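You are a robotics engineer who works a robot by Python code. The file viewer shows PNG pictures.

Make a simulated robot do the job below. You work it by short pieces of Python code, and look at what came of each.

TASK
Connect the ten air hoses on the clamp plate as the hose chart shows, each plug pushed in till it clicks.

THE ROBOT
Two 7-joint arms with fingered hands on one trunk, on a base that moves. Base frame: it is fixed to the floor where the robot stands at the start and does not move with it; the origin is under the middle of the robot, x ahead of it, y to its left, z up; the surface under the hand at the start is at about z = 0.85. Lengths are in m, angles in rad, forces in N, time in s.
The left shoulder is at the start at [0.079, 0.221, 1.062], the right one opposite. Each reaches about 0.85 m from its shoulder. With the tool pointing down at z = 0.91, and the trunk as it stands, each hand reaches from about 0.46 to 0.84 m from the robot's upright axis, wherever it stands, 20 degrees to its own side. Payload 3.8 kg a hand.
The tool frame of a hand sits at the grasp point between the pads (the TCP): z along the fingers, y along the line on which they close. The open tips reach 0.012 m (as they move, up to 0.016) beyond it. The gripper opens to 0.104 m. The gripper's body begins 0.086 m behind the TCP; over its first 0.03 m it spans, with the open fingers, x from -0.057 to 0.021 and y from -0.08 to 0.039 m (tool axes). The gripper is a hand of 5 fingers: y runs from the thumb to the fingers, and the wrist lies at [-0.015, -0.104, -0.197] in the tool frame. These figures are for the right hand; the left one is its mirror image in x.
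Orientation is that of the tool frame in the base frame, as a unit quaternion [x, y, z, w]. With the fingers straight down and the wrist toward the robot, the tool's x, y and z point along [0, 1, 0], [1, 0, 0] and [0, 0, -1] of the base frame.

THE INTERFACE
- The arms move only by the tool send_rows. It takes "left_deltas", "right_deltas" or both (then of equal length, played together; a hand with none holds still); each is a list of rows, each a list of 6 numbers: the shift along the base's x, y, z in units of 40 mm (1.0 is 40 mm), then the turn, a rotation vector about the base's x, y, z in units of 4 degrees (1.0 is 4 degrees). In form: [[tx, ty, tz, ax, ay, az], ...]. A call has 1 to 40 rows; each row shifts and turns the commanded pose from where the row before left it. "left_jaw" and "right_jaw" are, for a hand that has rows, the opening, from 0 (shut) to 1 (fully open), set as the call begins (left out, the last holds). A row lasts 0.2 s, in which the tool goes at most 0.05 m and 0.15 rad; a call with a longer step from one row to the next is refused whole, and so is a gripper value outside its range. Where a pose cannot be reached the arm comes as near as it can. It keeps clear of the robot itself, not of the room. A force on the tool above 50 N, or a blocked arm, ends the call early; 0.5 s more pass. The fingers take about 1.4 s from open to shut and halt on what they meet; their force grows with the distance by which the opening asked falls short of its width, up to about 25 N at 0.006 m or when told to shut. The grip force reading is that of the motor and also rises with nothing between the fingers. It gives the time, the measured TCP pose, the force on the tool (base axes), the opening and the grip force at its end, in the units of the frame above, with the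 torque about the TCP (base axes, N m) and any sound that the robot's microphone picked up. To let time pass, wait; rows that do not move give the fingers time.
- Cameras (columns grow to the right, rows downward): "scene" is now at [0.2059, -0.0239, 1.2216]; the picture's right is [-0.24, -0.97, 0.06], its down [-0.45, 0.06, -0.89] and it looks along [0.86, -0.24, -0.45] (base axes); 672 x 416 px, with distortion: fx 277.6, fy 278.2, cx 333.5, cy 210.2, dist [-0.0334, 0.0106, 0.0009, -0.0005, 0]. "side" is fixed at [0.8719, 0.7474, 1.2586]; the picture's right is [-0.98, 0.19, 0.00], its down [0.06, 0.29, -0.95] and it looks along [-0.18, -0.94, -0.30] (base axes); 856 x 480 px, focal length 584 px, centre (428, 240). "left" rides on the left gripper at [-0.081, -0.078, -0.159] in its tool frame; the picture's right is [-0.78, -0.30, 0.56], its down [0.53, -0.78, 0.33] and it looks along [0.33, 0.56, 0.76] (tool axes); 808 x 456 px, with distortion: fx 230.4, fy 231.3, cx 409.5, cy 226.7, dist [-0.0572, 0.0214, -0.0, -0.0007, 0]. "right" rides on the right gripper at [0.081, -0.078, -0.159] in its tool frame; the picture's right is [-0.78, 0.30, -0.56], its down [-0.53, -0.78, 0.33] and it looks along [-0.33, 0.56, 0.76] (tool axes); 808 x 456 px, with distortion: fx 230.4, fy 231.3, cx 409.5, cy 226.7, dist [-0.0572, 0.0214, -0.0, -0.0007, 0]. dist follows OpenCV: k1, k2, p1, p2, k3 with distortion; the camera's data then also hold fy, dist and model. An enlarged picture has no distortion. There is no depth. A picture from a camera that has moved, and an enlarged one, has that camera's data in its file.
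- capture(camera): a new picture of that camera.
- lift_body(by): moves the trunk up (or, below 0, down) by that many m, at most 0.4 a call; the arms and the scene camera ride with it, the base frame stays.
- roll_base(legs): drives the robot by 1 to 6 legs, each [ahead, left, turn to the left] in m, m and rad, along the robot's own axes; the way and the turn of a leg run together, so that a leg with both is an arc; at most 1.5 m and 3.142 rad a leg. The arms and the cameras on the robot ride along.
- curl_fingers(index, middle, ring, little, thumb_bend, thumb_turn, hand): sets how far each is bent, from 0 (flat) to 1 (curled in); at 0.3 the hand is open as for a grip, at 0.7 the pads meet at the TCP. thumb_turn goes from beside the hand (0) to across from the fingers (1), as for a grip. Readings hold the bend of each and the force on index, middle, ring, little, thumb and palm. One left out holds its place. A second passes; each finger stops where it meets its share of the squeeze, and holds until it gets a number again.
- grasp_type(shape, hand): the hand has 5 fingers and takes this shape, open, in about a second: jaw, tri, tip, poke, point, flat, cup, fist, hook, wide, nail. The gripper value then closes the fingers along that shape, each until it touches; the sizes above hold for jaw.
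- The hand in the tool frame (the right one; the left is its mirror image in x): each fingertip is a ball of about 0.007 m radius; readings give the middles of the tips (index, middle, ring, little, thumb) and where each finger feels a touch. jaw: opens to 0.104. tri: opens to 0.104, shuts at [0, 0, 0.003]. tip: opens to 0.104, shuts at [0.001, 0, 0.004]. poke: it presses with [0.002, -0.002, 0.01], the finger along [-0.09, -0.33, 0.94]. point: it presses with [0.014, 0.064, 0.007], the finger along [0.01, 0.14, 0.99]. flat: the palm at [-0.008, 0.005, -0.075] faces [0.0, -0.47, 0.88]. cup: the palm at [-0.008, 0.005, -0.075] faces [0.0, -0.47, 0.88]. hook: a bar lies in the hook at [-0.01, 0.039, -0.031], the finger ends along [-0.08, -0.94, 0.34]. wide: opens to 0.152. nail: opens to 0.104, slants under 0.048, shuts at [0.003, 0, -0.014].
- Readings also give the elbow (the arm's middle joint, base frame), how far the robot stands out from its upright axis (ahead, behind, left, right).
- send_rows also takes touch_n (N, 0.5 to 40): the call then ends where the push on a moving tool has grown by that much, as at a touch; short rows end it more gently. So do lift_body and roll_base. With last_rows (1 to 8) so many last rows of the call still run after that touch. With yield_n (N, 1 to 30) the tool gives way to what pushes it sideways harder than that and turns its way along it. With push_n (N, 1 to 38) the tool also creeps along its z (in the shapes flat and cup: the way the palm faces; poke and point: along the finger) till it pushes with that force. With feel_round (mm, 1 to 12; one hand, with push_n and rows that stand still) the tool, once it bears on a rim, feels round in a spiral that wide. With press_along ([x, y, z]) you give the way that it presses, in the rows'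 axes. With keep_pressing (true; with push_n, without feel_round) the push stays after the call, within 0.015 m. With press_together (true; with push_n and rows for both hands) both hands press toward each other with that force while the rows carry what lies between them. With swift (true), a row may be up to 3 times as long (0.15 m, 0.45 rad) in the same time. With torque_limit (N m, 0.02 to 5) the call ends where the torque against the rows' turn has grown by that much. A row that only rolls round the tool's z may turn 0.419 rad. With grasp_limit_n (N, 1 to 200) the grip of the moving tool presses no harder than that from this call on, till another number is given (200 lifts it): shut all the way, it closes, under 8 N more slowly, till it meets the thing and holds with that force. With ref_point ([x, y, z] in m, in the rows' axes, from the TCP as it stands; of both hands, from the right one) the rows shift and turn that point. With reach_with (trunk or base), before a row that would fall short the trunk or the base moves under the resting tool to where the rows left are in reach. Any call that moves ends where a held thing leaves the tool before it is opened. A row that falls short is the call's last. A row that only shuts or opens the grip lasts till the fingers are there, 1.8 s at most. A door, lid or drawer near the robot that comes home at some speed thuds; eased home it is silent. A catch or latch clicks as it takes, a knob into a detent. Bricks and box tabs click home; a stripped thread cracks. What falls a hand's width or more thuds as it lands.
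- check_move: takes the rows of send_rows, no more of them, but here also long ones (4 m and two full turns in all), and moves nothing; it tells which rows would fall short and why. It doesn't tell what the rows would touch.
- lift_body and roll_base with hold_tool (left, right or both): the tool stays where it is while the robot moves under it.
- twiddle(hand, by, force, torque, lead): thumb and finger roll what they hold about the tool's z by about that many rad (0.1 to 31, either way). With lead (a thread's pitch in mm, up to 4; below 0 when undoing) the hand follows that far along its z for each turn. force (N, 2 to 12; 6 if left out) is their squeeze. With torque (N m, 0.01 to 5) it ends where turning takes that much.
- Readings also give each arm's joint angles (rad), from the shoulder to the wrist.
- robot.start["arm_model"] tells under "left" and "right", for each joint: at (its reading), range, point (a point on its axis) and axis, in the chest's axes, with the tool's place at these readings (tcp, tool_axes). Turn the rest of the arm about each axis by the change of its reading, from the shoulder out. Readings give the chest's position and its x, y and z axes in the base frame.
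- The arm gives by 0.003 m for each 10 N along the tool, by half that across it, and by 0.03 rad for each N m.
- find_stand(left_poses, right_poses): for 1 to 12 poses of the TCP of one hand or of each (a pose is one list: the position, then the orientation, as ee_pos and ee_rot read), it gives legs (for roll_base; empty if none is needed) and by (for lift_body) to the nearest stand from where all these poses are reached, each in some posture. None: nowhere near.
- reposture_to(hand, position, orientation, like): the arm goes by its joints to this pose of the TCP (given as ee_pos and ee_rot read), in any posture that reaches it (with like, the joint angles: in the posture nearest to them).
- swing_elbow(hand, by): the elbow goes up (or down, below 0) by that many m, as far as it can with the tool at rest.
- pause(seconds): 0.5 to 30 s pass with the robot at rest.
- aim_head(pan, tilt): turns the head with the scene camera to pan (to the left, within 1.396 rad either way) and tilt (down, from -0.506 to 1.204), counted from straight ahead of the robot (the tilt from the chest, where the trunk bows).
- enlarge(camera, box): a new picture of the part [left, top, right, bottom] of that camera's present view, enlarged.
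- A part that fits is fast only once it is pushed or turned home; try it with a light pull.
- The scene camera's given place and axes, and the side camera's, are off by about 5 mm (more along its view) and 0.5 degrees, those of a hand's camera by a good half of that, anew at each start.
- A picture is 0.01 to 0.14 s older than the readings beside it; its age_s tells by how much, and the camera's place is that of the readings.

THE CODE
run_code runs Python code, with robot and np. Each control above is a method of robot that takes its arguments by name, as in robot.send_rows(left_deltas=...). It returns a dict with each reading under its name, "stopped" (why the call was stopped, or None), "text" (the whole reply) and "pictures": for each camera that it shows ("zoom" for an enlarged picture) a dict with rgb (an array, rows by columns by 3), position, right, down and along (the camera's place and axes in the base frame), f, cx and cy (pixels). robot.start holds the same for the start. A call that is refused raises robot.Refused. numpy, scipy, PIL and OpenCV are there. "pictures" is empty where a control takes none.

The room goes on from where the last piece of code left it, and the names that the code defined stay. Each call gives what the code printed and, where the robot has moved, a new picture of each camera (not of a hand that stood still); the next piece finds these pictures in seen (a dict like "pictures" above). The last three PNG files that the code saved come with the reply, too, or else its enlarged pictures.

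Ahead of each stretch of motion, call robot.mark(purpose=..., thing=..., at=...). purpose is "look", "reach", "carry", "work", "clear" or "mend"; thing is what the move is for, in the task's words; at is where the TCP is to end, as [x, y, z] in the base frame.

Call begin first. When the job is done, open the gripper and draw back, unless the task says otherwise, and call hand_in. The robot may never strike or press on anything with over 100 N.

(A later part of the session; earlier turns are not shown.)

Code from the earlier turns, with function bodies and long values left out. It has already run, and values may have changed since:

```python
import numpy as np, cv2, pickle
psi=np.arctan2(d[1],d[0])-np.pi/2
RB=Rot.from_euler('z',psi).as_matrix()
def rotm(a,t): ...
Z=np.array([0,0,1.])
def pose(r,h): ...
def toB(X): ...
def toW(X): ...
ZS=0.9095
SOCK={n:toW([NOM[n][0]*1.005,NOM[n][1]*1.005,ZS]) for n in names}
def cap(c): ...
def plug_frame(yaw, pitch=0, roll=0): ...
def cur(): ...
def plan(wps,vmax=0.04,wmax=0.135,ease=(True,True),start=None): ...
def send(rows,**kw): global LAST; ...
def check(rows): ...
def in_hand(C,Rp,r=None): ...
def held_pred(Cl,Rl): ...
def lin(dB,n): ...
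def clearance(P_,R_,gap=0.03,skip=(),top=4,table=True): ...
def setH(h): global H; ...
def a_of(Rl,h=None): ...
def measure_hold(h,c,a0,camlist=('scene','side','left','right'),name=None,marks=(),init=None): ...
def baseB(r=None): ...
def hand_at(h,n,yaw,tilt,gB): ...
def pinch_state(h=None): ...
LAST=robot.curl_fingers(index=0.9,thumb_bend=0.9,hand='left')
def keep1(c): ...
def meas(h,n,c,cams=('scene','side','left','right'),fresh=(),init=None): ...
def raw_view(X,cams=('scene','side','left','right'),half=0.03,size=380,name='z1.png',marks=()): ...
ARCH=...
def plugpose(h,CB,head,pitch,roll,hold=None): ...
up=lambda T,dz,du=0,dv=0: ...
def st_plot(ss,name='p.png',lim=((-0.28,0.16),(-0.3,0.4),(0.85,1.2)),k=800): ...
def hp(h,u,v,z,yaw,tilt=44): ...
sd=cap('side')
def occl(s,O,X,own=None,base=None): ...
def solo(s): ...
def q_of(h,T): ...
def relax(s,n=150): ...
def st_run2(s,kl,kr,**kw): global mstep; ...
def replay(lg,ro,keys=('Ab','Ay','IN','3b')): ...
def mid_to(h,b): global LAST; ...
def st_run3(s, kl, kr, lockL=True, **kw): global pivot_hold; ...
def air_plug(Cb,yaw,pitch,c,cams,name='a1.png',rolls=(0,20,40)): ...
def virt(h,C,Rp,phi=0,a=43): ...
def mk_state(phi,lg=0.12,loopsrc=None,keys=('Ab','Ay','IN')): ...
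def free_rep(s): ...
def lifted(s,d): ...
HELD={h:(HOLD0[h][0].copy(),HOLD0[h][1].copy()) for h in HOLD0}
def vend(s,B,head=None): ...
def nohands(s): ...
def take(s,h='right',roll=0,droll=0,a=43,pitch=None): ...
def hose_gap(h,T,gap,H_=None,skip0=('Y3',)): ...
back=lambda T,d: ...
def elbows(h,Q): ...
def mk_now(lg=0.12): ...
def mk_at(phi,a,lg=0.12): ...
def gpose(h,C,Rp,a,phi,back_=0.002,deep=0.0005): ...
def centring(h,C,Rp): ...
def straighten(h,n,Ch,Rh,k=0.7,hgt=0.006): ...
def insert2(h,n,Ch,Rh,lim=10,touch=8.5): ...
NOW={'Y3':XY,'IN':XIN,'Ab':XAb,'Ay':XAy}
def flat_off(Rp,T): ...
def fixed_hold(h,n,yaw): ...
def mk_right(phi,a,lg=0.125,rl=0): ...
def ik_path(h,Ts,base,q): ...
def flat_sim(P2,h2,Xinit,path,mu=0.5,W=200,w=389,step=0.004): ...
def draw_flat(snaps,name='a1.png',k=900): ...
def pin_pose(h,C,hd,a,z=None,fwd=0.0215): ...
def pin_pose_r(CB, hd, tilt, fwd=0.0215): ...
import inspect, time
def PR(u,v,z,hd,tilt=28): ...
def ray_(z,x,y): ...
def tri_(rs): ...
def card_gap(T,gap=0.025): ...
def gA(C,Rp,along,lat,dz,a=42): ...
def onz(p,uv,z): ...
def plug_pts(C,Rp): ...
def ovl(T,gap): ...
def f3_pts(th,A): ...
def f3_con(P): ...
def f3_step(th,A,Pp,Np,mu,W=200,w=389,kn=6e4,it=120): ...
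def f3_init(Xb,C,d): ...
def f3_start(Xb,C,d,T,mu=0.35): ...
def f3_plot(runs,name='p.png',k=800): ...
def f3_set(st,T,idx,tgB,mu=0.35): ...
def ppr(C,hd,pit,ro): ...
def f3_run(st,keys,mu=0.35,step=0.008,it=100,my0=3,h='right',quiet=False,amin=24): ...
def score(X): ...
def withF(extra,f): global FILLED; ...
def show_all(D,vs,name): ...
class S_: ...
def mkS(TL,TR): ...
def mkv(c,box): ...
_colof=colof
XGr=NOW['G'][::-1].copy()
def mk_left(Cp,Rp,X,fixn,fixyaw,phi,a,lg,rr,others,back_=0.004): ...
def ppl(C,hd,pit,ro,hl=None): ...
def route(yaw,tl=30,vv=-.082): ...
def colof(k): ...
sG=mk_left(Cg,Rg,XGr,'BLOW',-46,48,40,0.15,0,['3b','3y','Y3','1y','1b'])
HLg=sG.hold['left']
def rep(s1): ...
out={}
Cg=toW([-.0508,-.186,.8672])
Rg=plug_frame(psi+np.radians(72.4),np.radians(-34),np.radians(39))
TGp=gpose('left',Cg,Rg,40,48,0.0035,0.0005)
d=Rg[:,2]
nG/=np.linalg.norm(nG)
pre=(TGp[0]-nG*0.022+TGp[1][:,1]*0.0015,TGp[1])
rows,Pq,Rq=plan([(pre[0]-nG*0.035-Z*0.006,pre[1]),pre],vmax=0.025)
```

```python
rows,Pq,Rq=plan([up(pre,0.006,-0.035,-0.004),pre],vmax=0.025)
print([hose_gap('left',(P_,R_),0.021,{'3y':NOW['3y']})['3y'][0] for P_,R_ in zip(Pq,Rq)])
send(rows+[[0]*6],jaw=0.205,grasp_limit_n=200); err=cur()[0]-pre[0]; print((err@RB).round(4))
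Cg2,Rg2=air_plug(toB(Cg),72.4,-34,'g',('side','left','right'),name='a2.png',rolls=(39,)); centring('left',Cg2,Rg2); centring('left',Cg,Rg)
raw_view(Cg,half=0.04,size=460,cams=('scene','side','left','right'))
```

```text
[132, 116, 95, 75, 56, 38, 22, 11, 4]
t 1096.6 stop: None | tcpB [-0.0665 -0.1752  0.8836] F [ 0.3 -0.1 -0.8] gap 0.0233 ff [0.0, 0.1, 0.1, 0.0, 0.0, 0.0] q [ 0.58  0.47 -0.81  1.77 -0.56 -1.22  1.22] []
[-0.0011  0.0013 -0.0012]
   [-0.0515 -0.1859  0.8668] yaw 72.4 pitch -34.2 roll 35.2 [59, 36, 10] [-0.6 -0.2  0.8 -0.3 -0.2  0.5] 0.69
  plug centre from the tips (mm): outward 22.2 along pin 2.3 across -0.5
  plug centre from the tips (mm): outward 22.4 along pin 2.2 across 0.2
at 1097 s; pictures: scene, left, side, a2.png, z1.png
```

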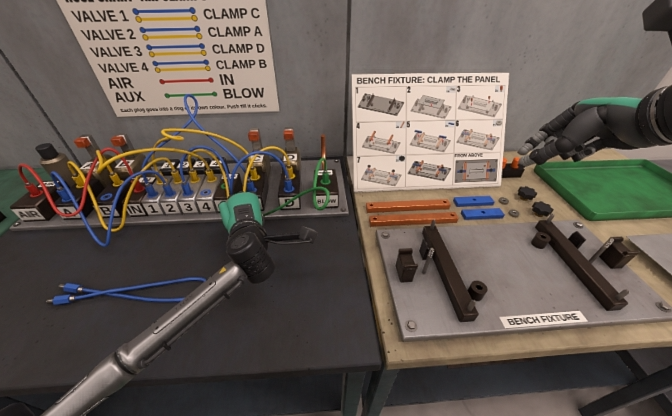

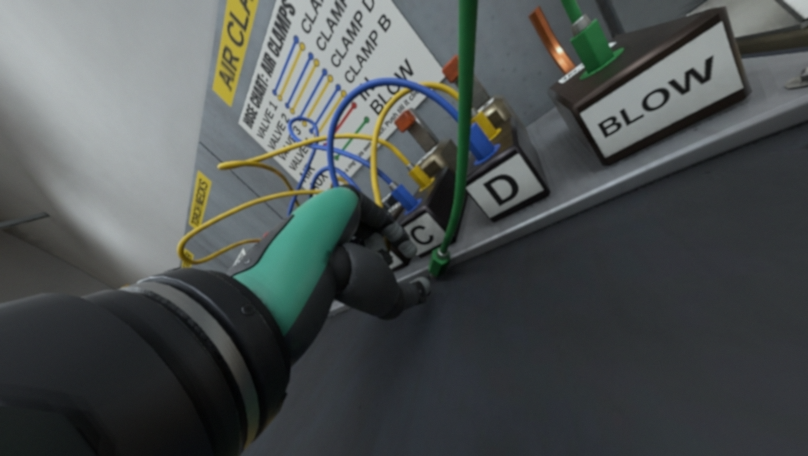

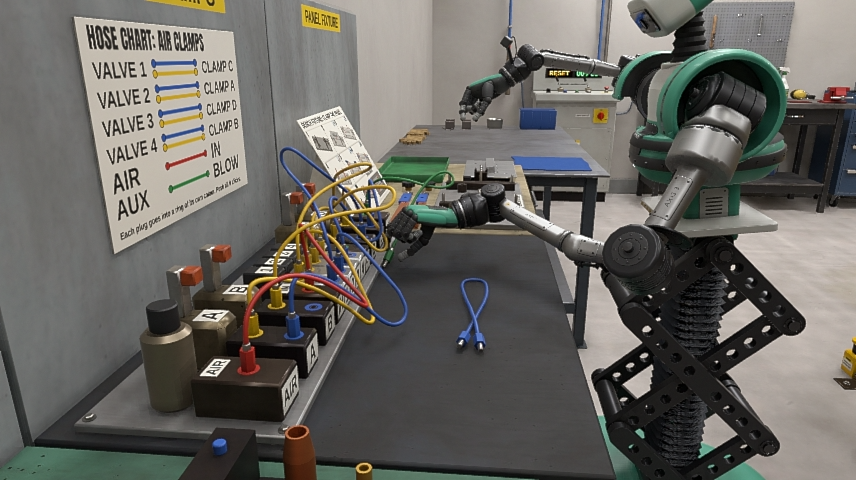

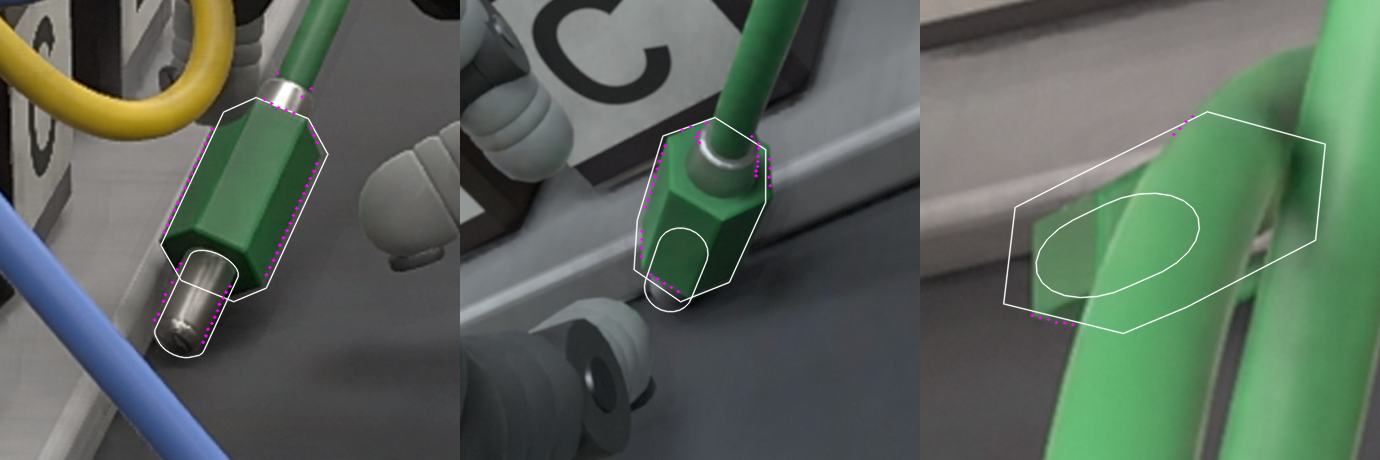

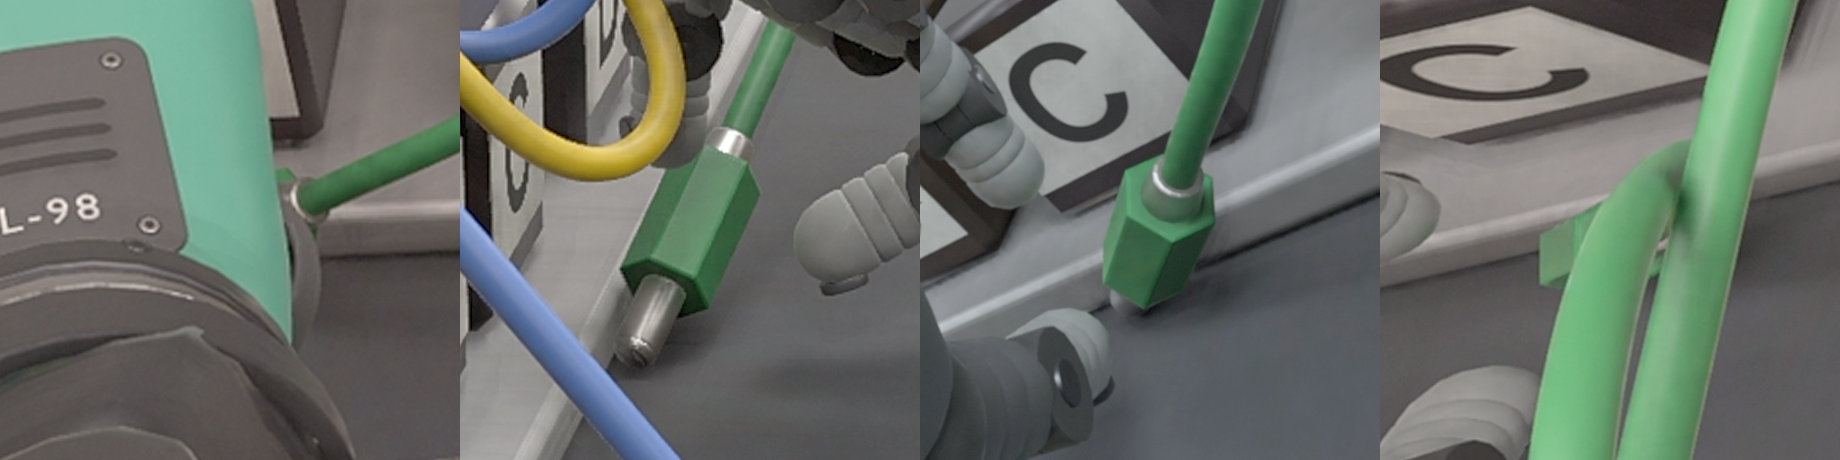

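```python
P_,R_=cur(); dv=nG*0.0228-d*0.0015+R_[:,1]*0.0012; Tg=(P_+dv,R_)
rows,Pq,Rq=plan([Tg],vmax=0.006); send(rows+[[0]*6]*2,touch_n=4); print(((cur()[0]-Tg[0])@RB).round(4),LAST.get('left_touch'))
Cg2,Rg2=air_plug(toB(Cg),72.4,-34,'g',('side','left'),name='a2.png',rolls=(39,)); centring('left',Cg2,Rg2); centring('left',Cg,Rg)
raw_view(Cg,half=0.028,size=520,cams=('side','left','right'))
```

```text
t 1098.4 stop: None | tcpB [-0.0527 -0.1914  0.8738] F [ 0.  -0.4 -0.2] gap 0.0233 ff [0.0, 0.0, 0.0, 0.1, 0.1, 0.1] q [ 0.61  0.4  -0.83  1.67 -0.58 -1.2   1.23] []
[-0.0003 -0.0021  0.0013] None
   [-0.0508 -0.1877  0.8677] yaw 70.7 pitch -37.0 roll 43.5 [55, 29] [ 0.1  0.1 -0.1 -0.2] 0.65
  plug centre from the tips (mm): outward -0.2 along pin 4.4 across -1.3
  plug centre from the tips (mm): outward -0.7 along pin 6.1 across -1.2
at 1099 s; pictures: scene, left, side, a2.png, z1.png
```

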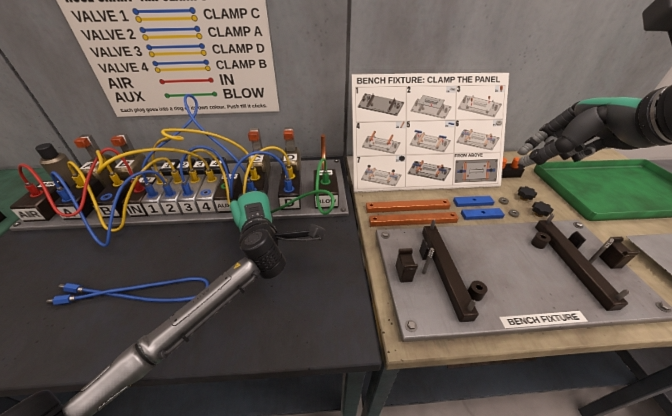

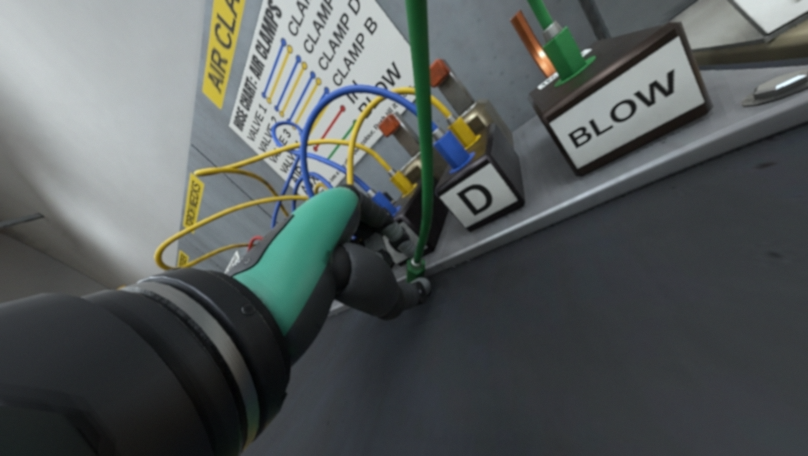

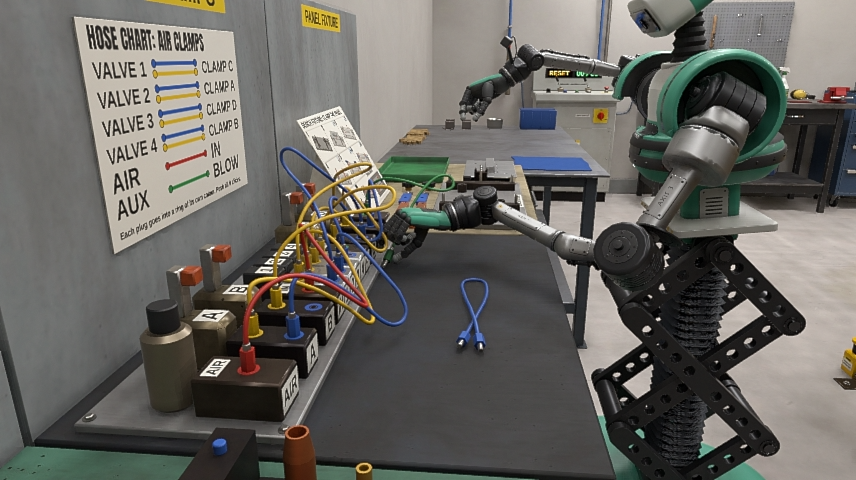

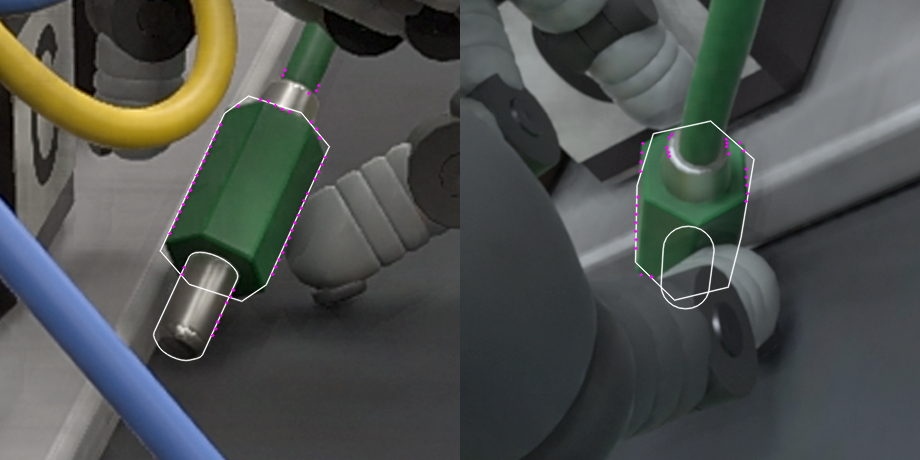

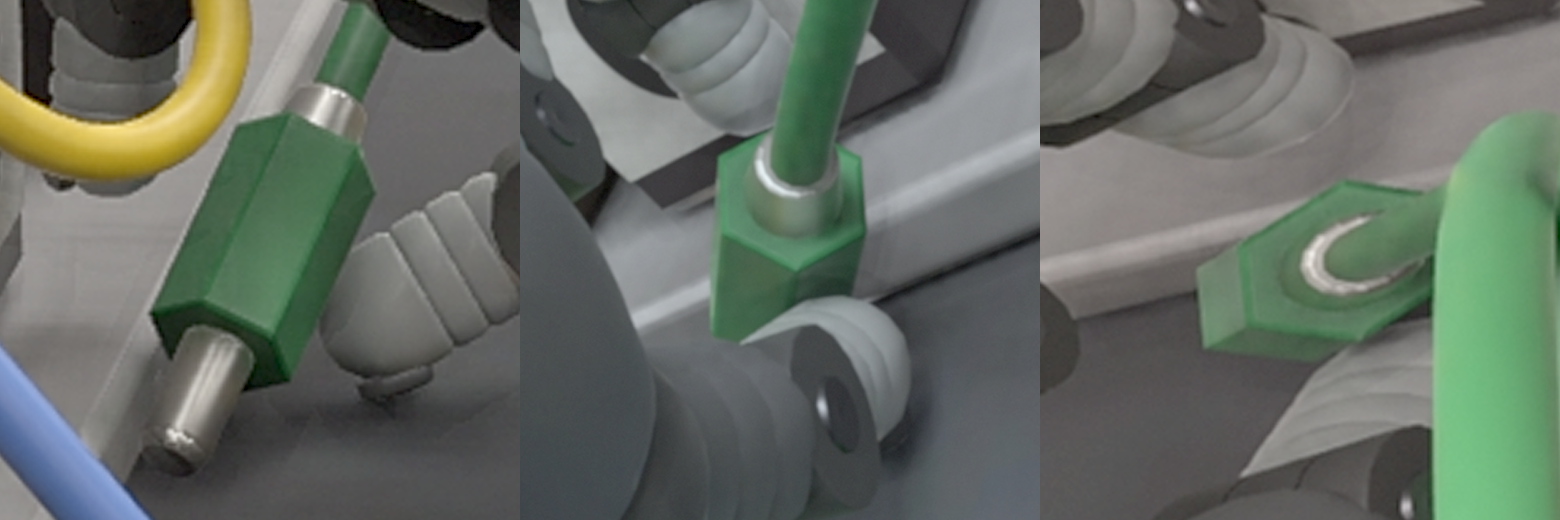

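```python
dv=(d*0.002-cur()[1][:,1]*0.0005)@RB
send(lin(dv,1)+[[0]*6]*5,jaw=0.0,grasp_limit_n=16); pinch_state(); print(LAST.get('left_touch'))
HELD['left']=in_hand(0.5*(Cg+Cg2),Rg)
Ch,Rh=measure_hold('left','g',40,camlist=('side','left'),init=held_pred(*HELD['left'])); centring('left',Ch,Rh); print(a_of(HELD['left'][1],'left'))
raw_view(Ch,half=0.028,size=520,cams=('side','left','right'))
```

```text
t 1100.3 stop: None | tcpB [-0.0528 -0.1876  0.8728] F [-1.4 -0.1  0.2] gap 0.0101 ff [13.3, 0.0, 0.0, 0.0, 16.2, 0.0] q [ 0.61  0.41 -0.83  1.67 -0.58 -1.19  1.24] []
   left pinch: tips dx -0.0044 dy 0.0228 dz 0.0011 force 13.3 16.2
[[-0.0039, 0.0075, 0.0031], None, None, None, [-0.0001, -0.0065, 0.0033]]
held: Cl [0.001  0.0013 0.0038] a -39.9 side -1.7 axisB [ 0.2272  0.7792 -0.5841] tipB [-0.0436 -0.1637  0.8543] grip at -0.0024 [34, 26] [ 0.2  0.2 -0.1 -0.3] 0.6
  plug centre from the tips (mm): outward -2.2 along pin 3.0 across 1.2
39.88015146640802
at 1100 s; pictures: scene, left, side, left.png, z1.png
```

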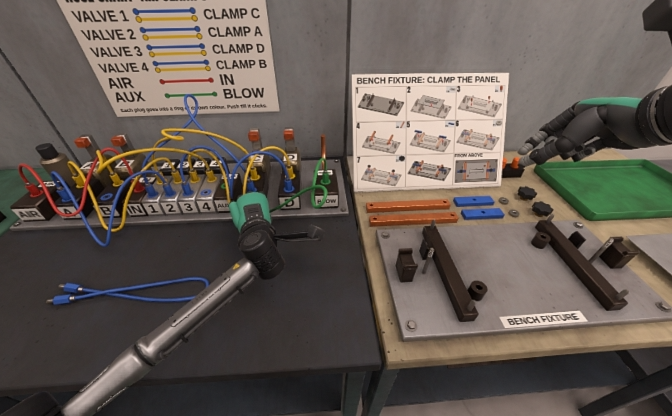

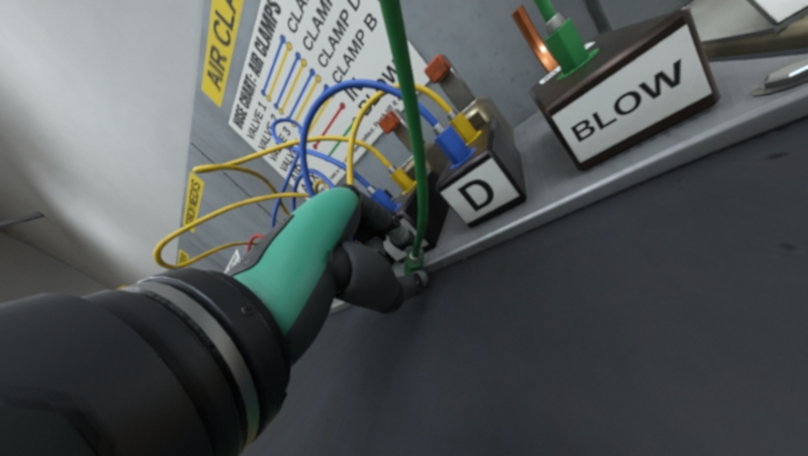

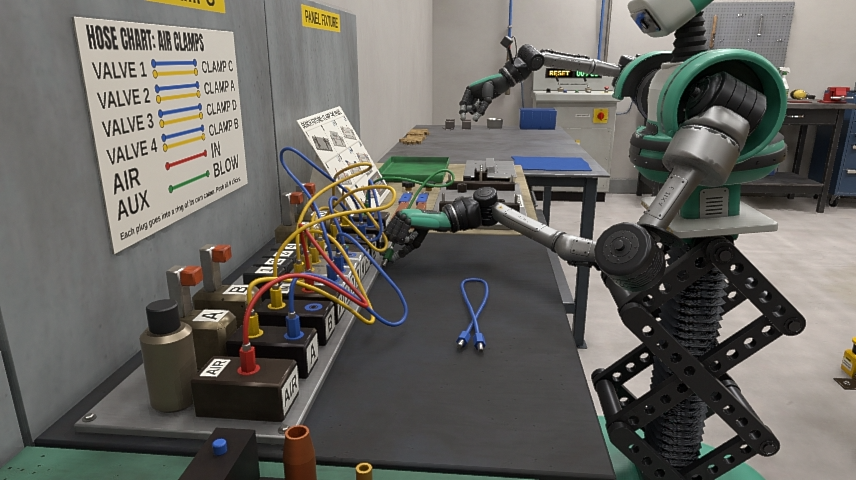

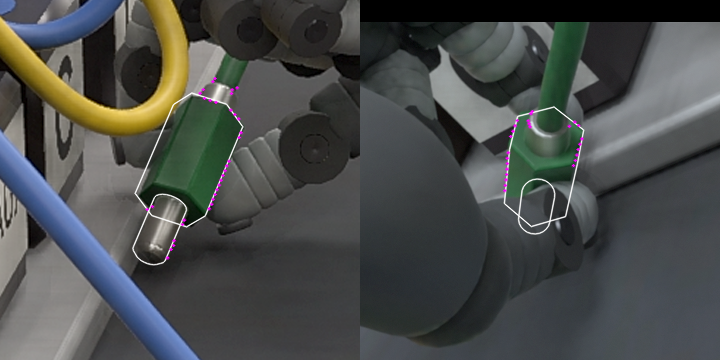

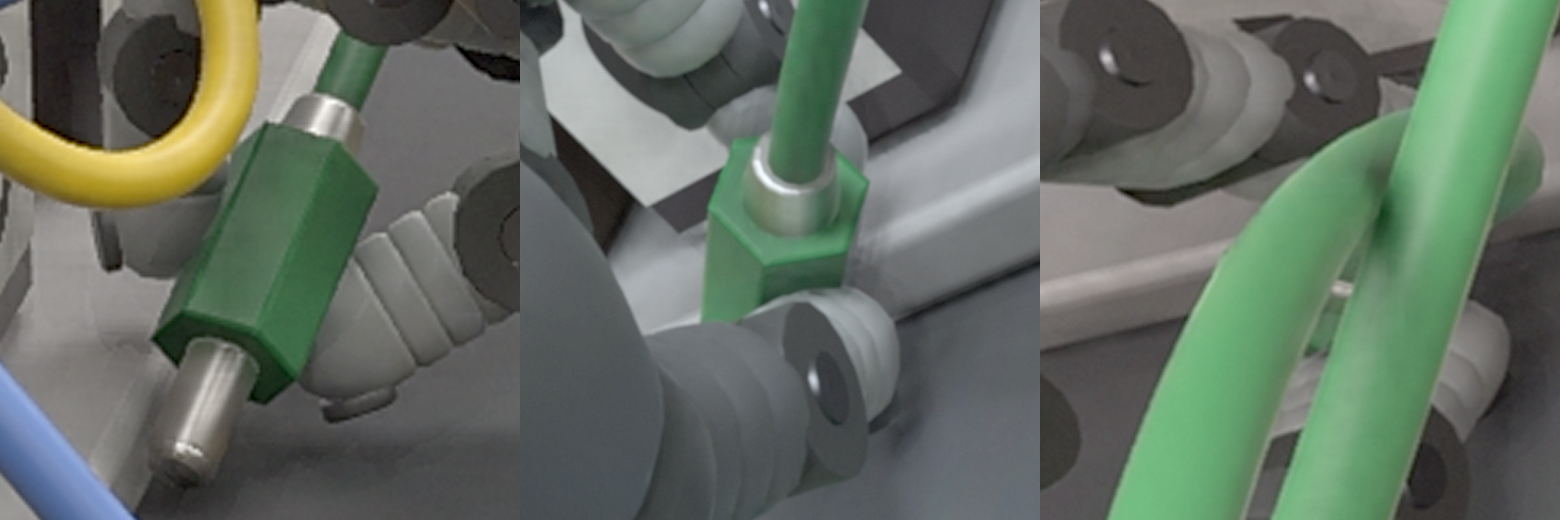

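```python
HLg=HELD['left']; KA=[ppl([-.064,-.189,.880],73,36,50),ppl([-.097,-.175,.915],77,46,60),ppl([-.105,-.135,.948],83,62,74),hp('left',-.085,-.09,.962,-90,39)]
robot.mark(purpose='carry',thing='green hose plug to AUX',at=(SOCK['AUX']+Z*0.04).tolist())
rows,Pq,Rq=plan(KA,vmax=0.022,wmax=0.11); check(rows)
print([min(hose_gap('left',(P_,R_),0.015,{k:NOW[k] for k in('3y','3b','Y3','1y')}).values()) for P_,R_ in zip(Pq,Rq)])
send(rows,jaw=0.0,grasp_limit_n=16); pinch_state()
Ch,Rh=measure_hold('left','g',40,camlist=('scene','side','left'),init=held_pred(*HELD['left'])); centring('left',Ch,Rh)
```

```text
16 rows: every row is in reach
left fingertips at the last pose, as now bent (base frame): [[0.742, -0.272, 0.964], [0.692, -0.273, 1.001], [0.674, -0.271, 0.997], [0.663, -0.269, 0.994], [0.731, -0.293, 0.962]]
[(12, 'Lring'), (18, 'Lmid'), (24, 'Lidx'), (27, 'Lidx'), (30, 'Lidx'), (34, 'Lidx'), (40, 'Lidx'), (42, 'Lidx'), (46, 'Lidx'), (49, 'Lidx'), (50, 'Lth'), (47, 'Lth'), (45, 'Lth'), (44, 'Lth'), (43, 'Lth'), (43, 'Lth')]
t 1104.1 stop: None | tcpB [-0.087  -0.0912  0.9655] F [ 1.   0.9 -0.9] gap 0.0096 ff [16.1, 0.0, 0.1, 0.1, 16.0, 0.0] q [ 0.6   0.09 -0.31  1.81 -0.6  -1.8   1.82] []
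   left pinch: tips dx -0.0059 dy 0.0229 dz 0.0007 force 16.1 16.0
held: Cl [-0.0026  0.0021  0.0032] a -37.5 side 3.9 axisB [ 0.0223  0.072  -0.9972] tipB [-0.0824 -0.0871  0.9367] grip at -0.0008 [4, 39, 31] [ 0.  -0.  -0.7 -0.2 -0.8  0.2] 0.7
  plug centre from the tips (mm): outward -1.1 along pin 1.0 across 2.4
at 1105 s; pictures: scene, left, side, left.png
```

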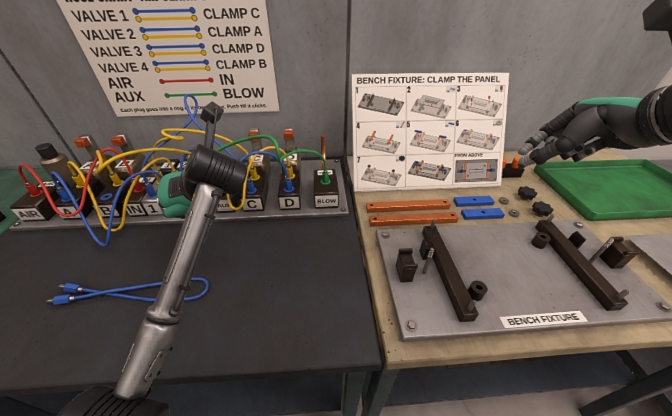

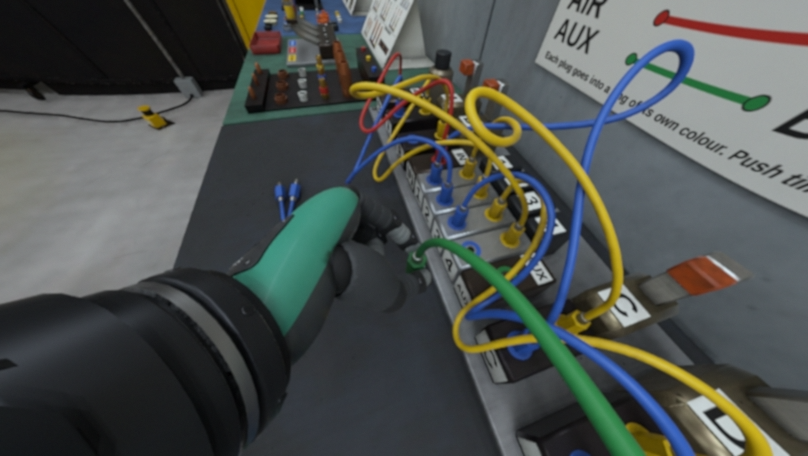

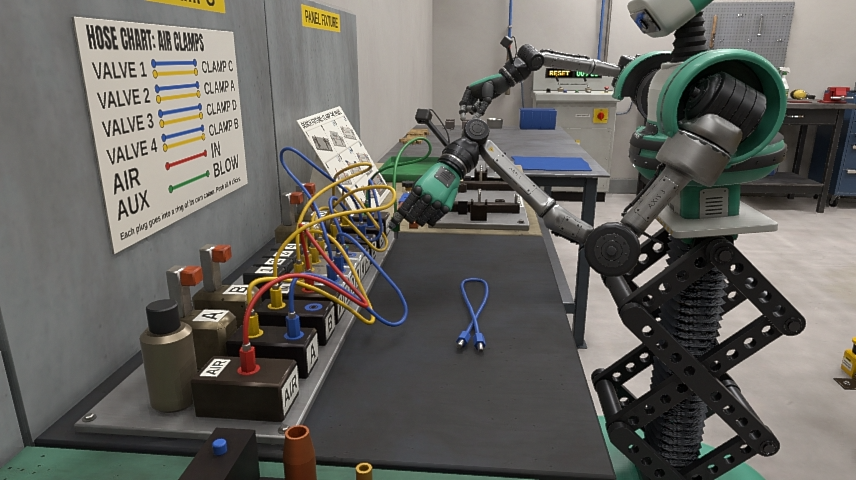

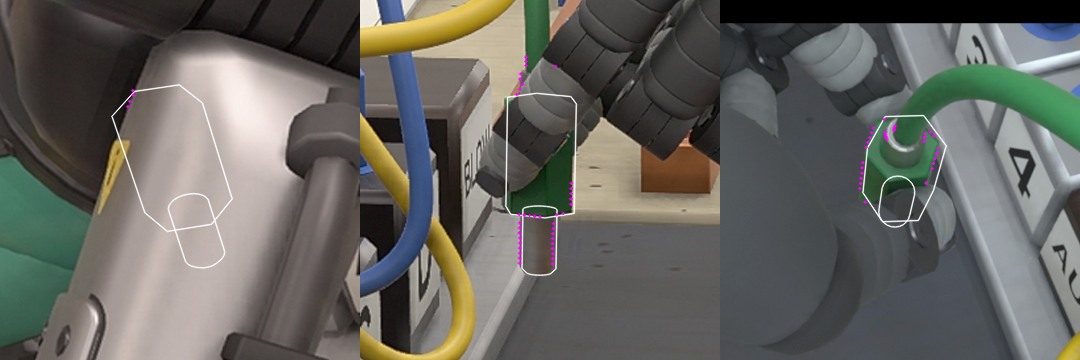

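```python
rows,Pq,Rq=plan([hp('left',-.058,-.085,ZS+.048,-92,38)],vmax=0.015)
send(rows+[[0]*6],jaw=0.0,grasp_limit_n=12); pinch_state(); print(LAST.get('left_touch'))
Ch,Rh=measure_hold('left','g',40,camlist=('side','left'),init=held_pred(*HELD['left'])); centring('left',Ch,Rh)
XV=Ch+Rh[:,2]*0.005; raw_view(XV,half=0.03,size=700,cams=('side','left'))
s=mkS(hand_at('left','AUX',-92,38,[0,0,0.036]),pose(LAST,'right')); s.rods={k:{'X':X} for k,X in NOW.items() if k!='G'}
print(occl(s,cap('scene')['position'],SOCK['AUX']+Z*0.008,base=tuple(baseB())),occl(s,sd['position'],SOCK['AUX']+Z*0.008),occl(s,pose(LAST,'right')[0]+pose(LAST,'right')[1]@[.081,-.078,-.159],SOCK['AUX']+Z*0.008))
```

```text
t 1110.3 stop: None | tcpB [-0.0602 -0.0837  0.9609] F [0.3 0.6 0.3] gap 0.0097 ff [11.8, 0.0, 0.0, 0.0, 11.8, 0.0] q [ 0.68  0.07 -0.29  1.67 -0.6  -1.76  1.84] []
   left pinch: tips dx -0.0001 dy 0.0235 dz 0.0005 force 11.8 11.8
[[-0.0015, 0.0068, 0.0039], None, None, None, [-0.0012, -0.0067, 0.0031]]
held: Cl [0.0006 0.0026 0.0039] a -48.8 side 4.9 axisB [-0.1892  0.0793 -0.9787] tipB [-0.0637 -0.0789  0.9301] grip at -0.0019 [44, 14] [-0.2 -0.1 -0.2  0. ] 0.67
  plug centre from the tips (mm): outward -1.0 along pin 1.9 across 3.7
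((-36, 'larm'), (0, '3y')) ((4, 'plug'), (0, '3b')) ((9, ''), (0, '3y'))
at 1114 s; pictures: scene, left, side, left.png, z1.png
```

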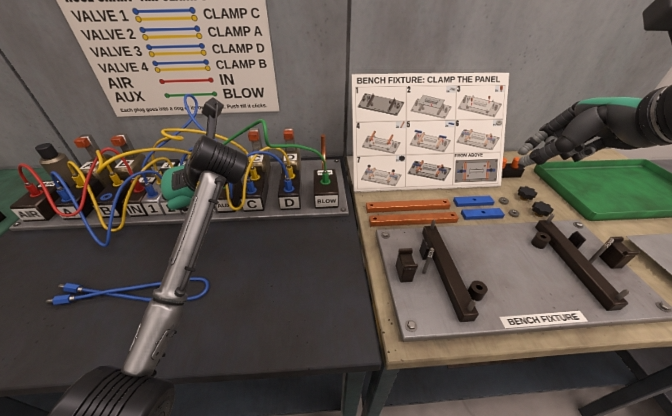

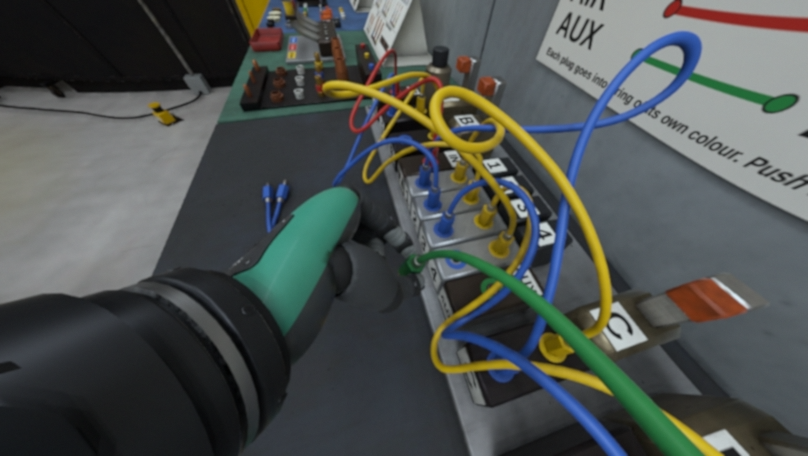

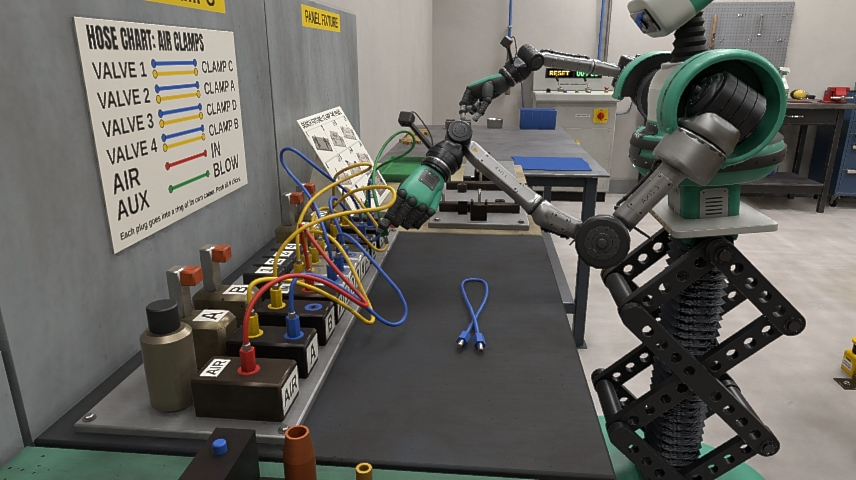

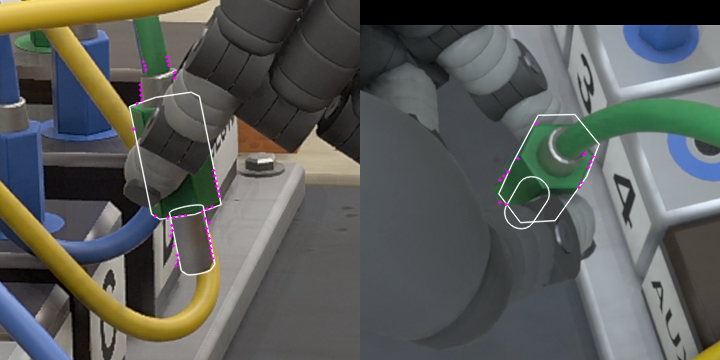

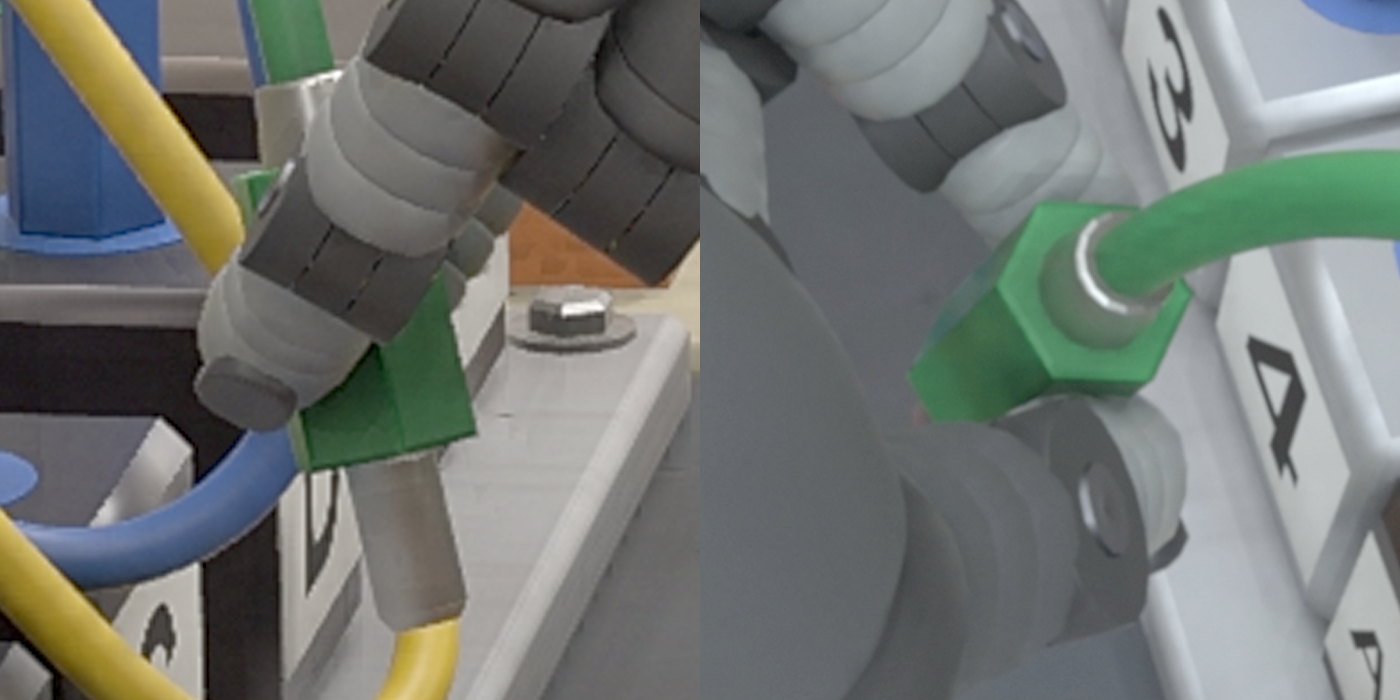

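```python
rows,Pq,Rq=plan([hp('left',-.008,-.086,ZS+.046,-95,43),hp('left',.026,-.107,ZS+.039,-96,43)],vmax=0.014); print(len(rows))
send(rows+[[0]*6],jaw=0.0,grasp_limit_n=14); pinch_state()
Ch,Rh,off=meas('left','AUX','g',cams=('side','left','right'))
XV=SOCK['AUX']+Z*0.025; raw_view(XV,half=0.036,size=600,cams=('side','left','right'))
```

```text
9
t 1119.4 stop: None | tcpB [ 0.0239 -0.1071  0.9544] F [0.1 0.9 0.1] gap 0.0097 ff [13.4, 0.0, 0.0, 0.0, 13.3, 0.0] q [ 0.94  0.04 -0.42  1.18 -0.56 -1.61  2.15] []
   left pinch: tips dx -0.0089 dy 0.0228 dz 0.0013 force 13.4 13.3
held: Cl [0.0038 0.0017 0.0066] a -47.9 side 8.9 axisB [-0.0967  0.1469 -0.9844] tipB [ 0.0228 -0.1011  0.9194] grip at -0.0051 [25, 19, 27] [-0.   0.   0.5  0.2 -0.1  0.3] 0.72
  off [-0.0022  0.0049  0.0086] tilt 10.1
at 1122 s; pictures: scene, left, side, left.png, z1.png
```

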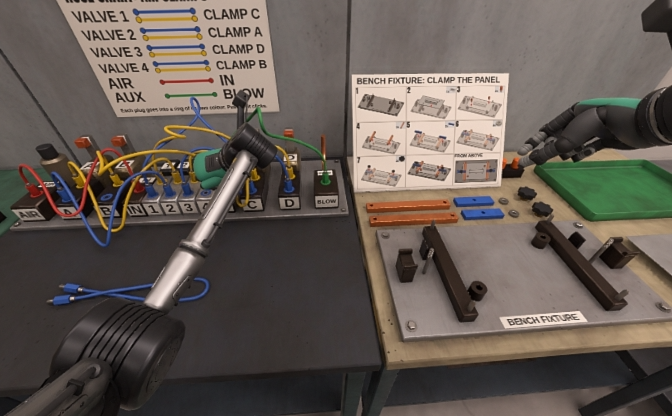

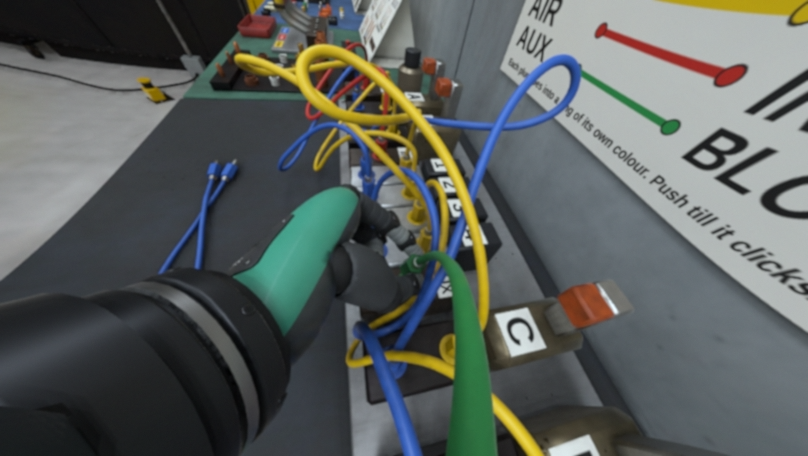

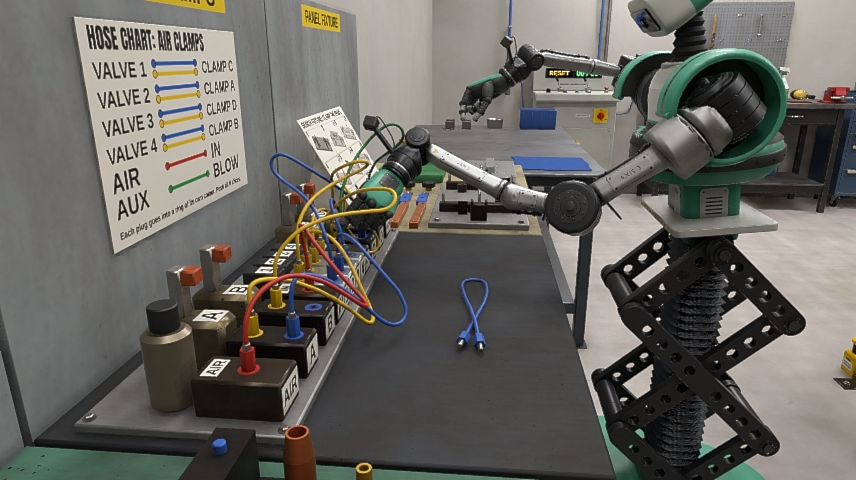

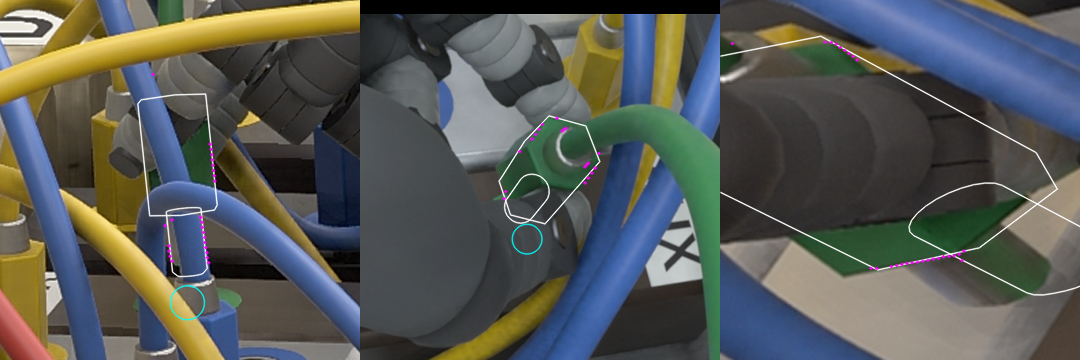

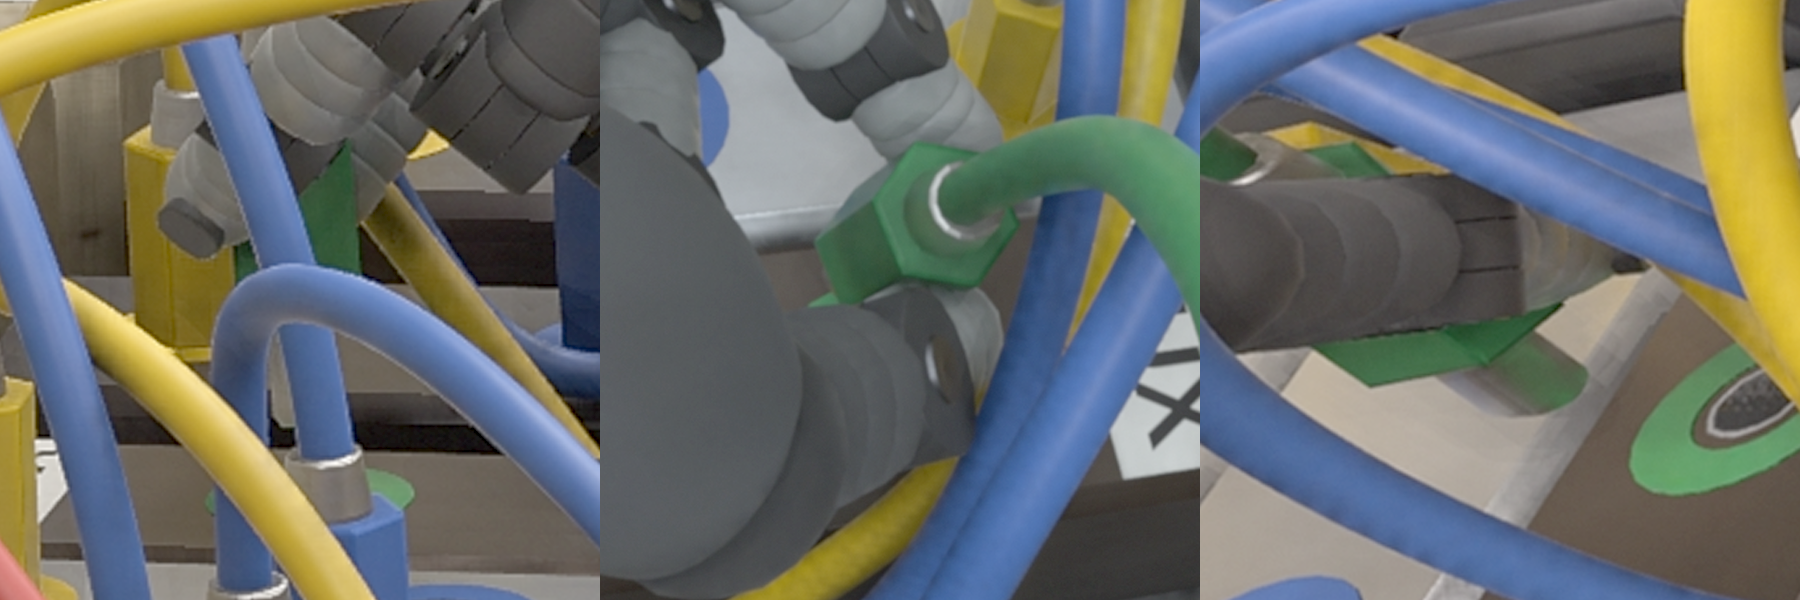

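```python
P_,R_=cur(); Q=rotm(RB[:,0],np.radians(-5)); tipw=Ch+Rh[:,2]*0.028; T=(tipw+RB@[0.0015,-0.003,-0.001]+Q@(P_-tipw),Q@R_); print((Q@Rh[:,2])@RB)
rows,Pq,Rq=plan([T],vmax=0.008,wmax=0.06); send(rows+[[0]*6],jaw=0.0,grasp_limit_n=11.5); pinch_state(); print(LAST.get('left_touch'))
keep1('left'); keep1('right')
XV=SOCK['AUX']+Z*0.02; raw_view(XV,half=0.034,size=640,cams=('side','left','right'),marks=[SOCK['AUX']])
```

```text
[-0.0967  0.0605 -0.9935]
t 1127.0 stop: None | tcpB [ 0.0249 -0.1085  0.9515] F [0.1 0.4 0.1] gap 0.009 ff [11.5, 0.1, 0.0, 0.0, 11.5, 0.0] q [ 0.95  0.06 -0.41  1.2  -0.47 -1.61  2.16] []
   left pinch: tips dx -0.0056 dy 0.0237 dz 0.0016 force 11.5 11.5
[[-0.0008, 0.0073, 0.0039], None, None, None, [0.0037, -0.0072, 0.0034]]
at 1128 s; pictures: scene, left, side, z1.png
```

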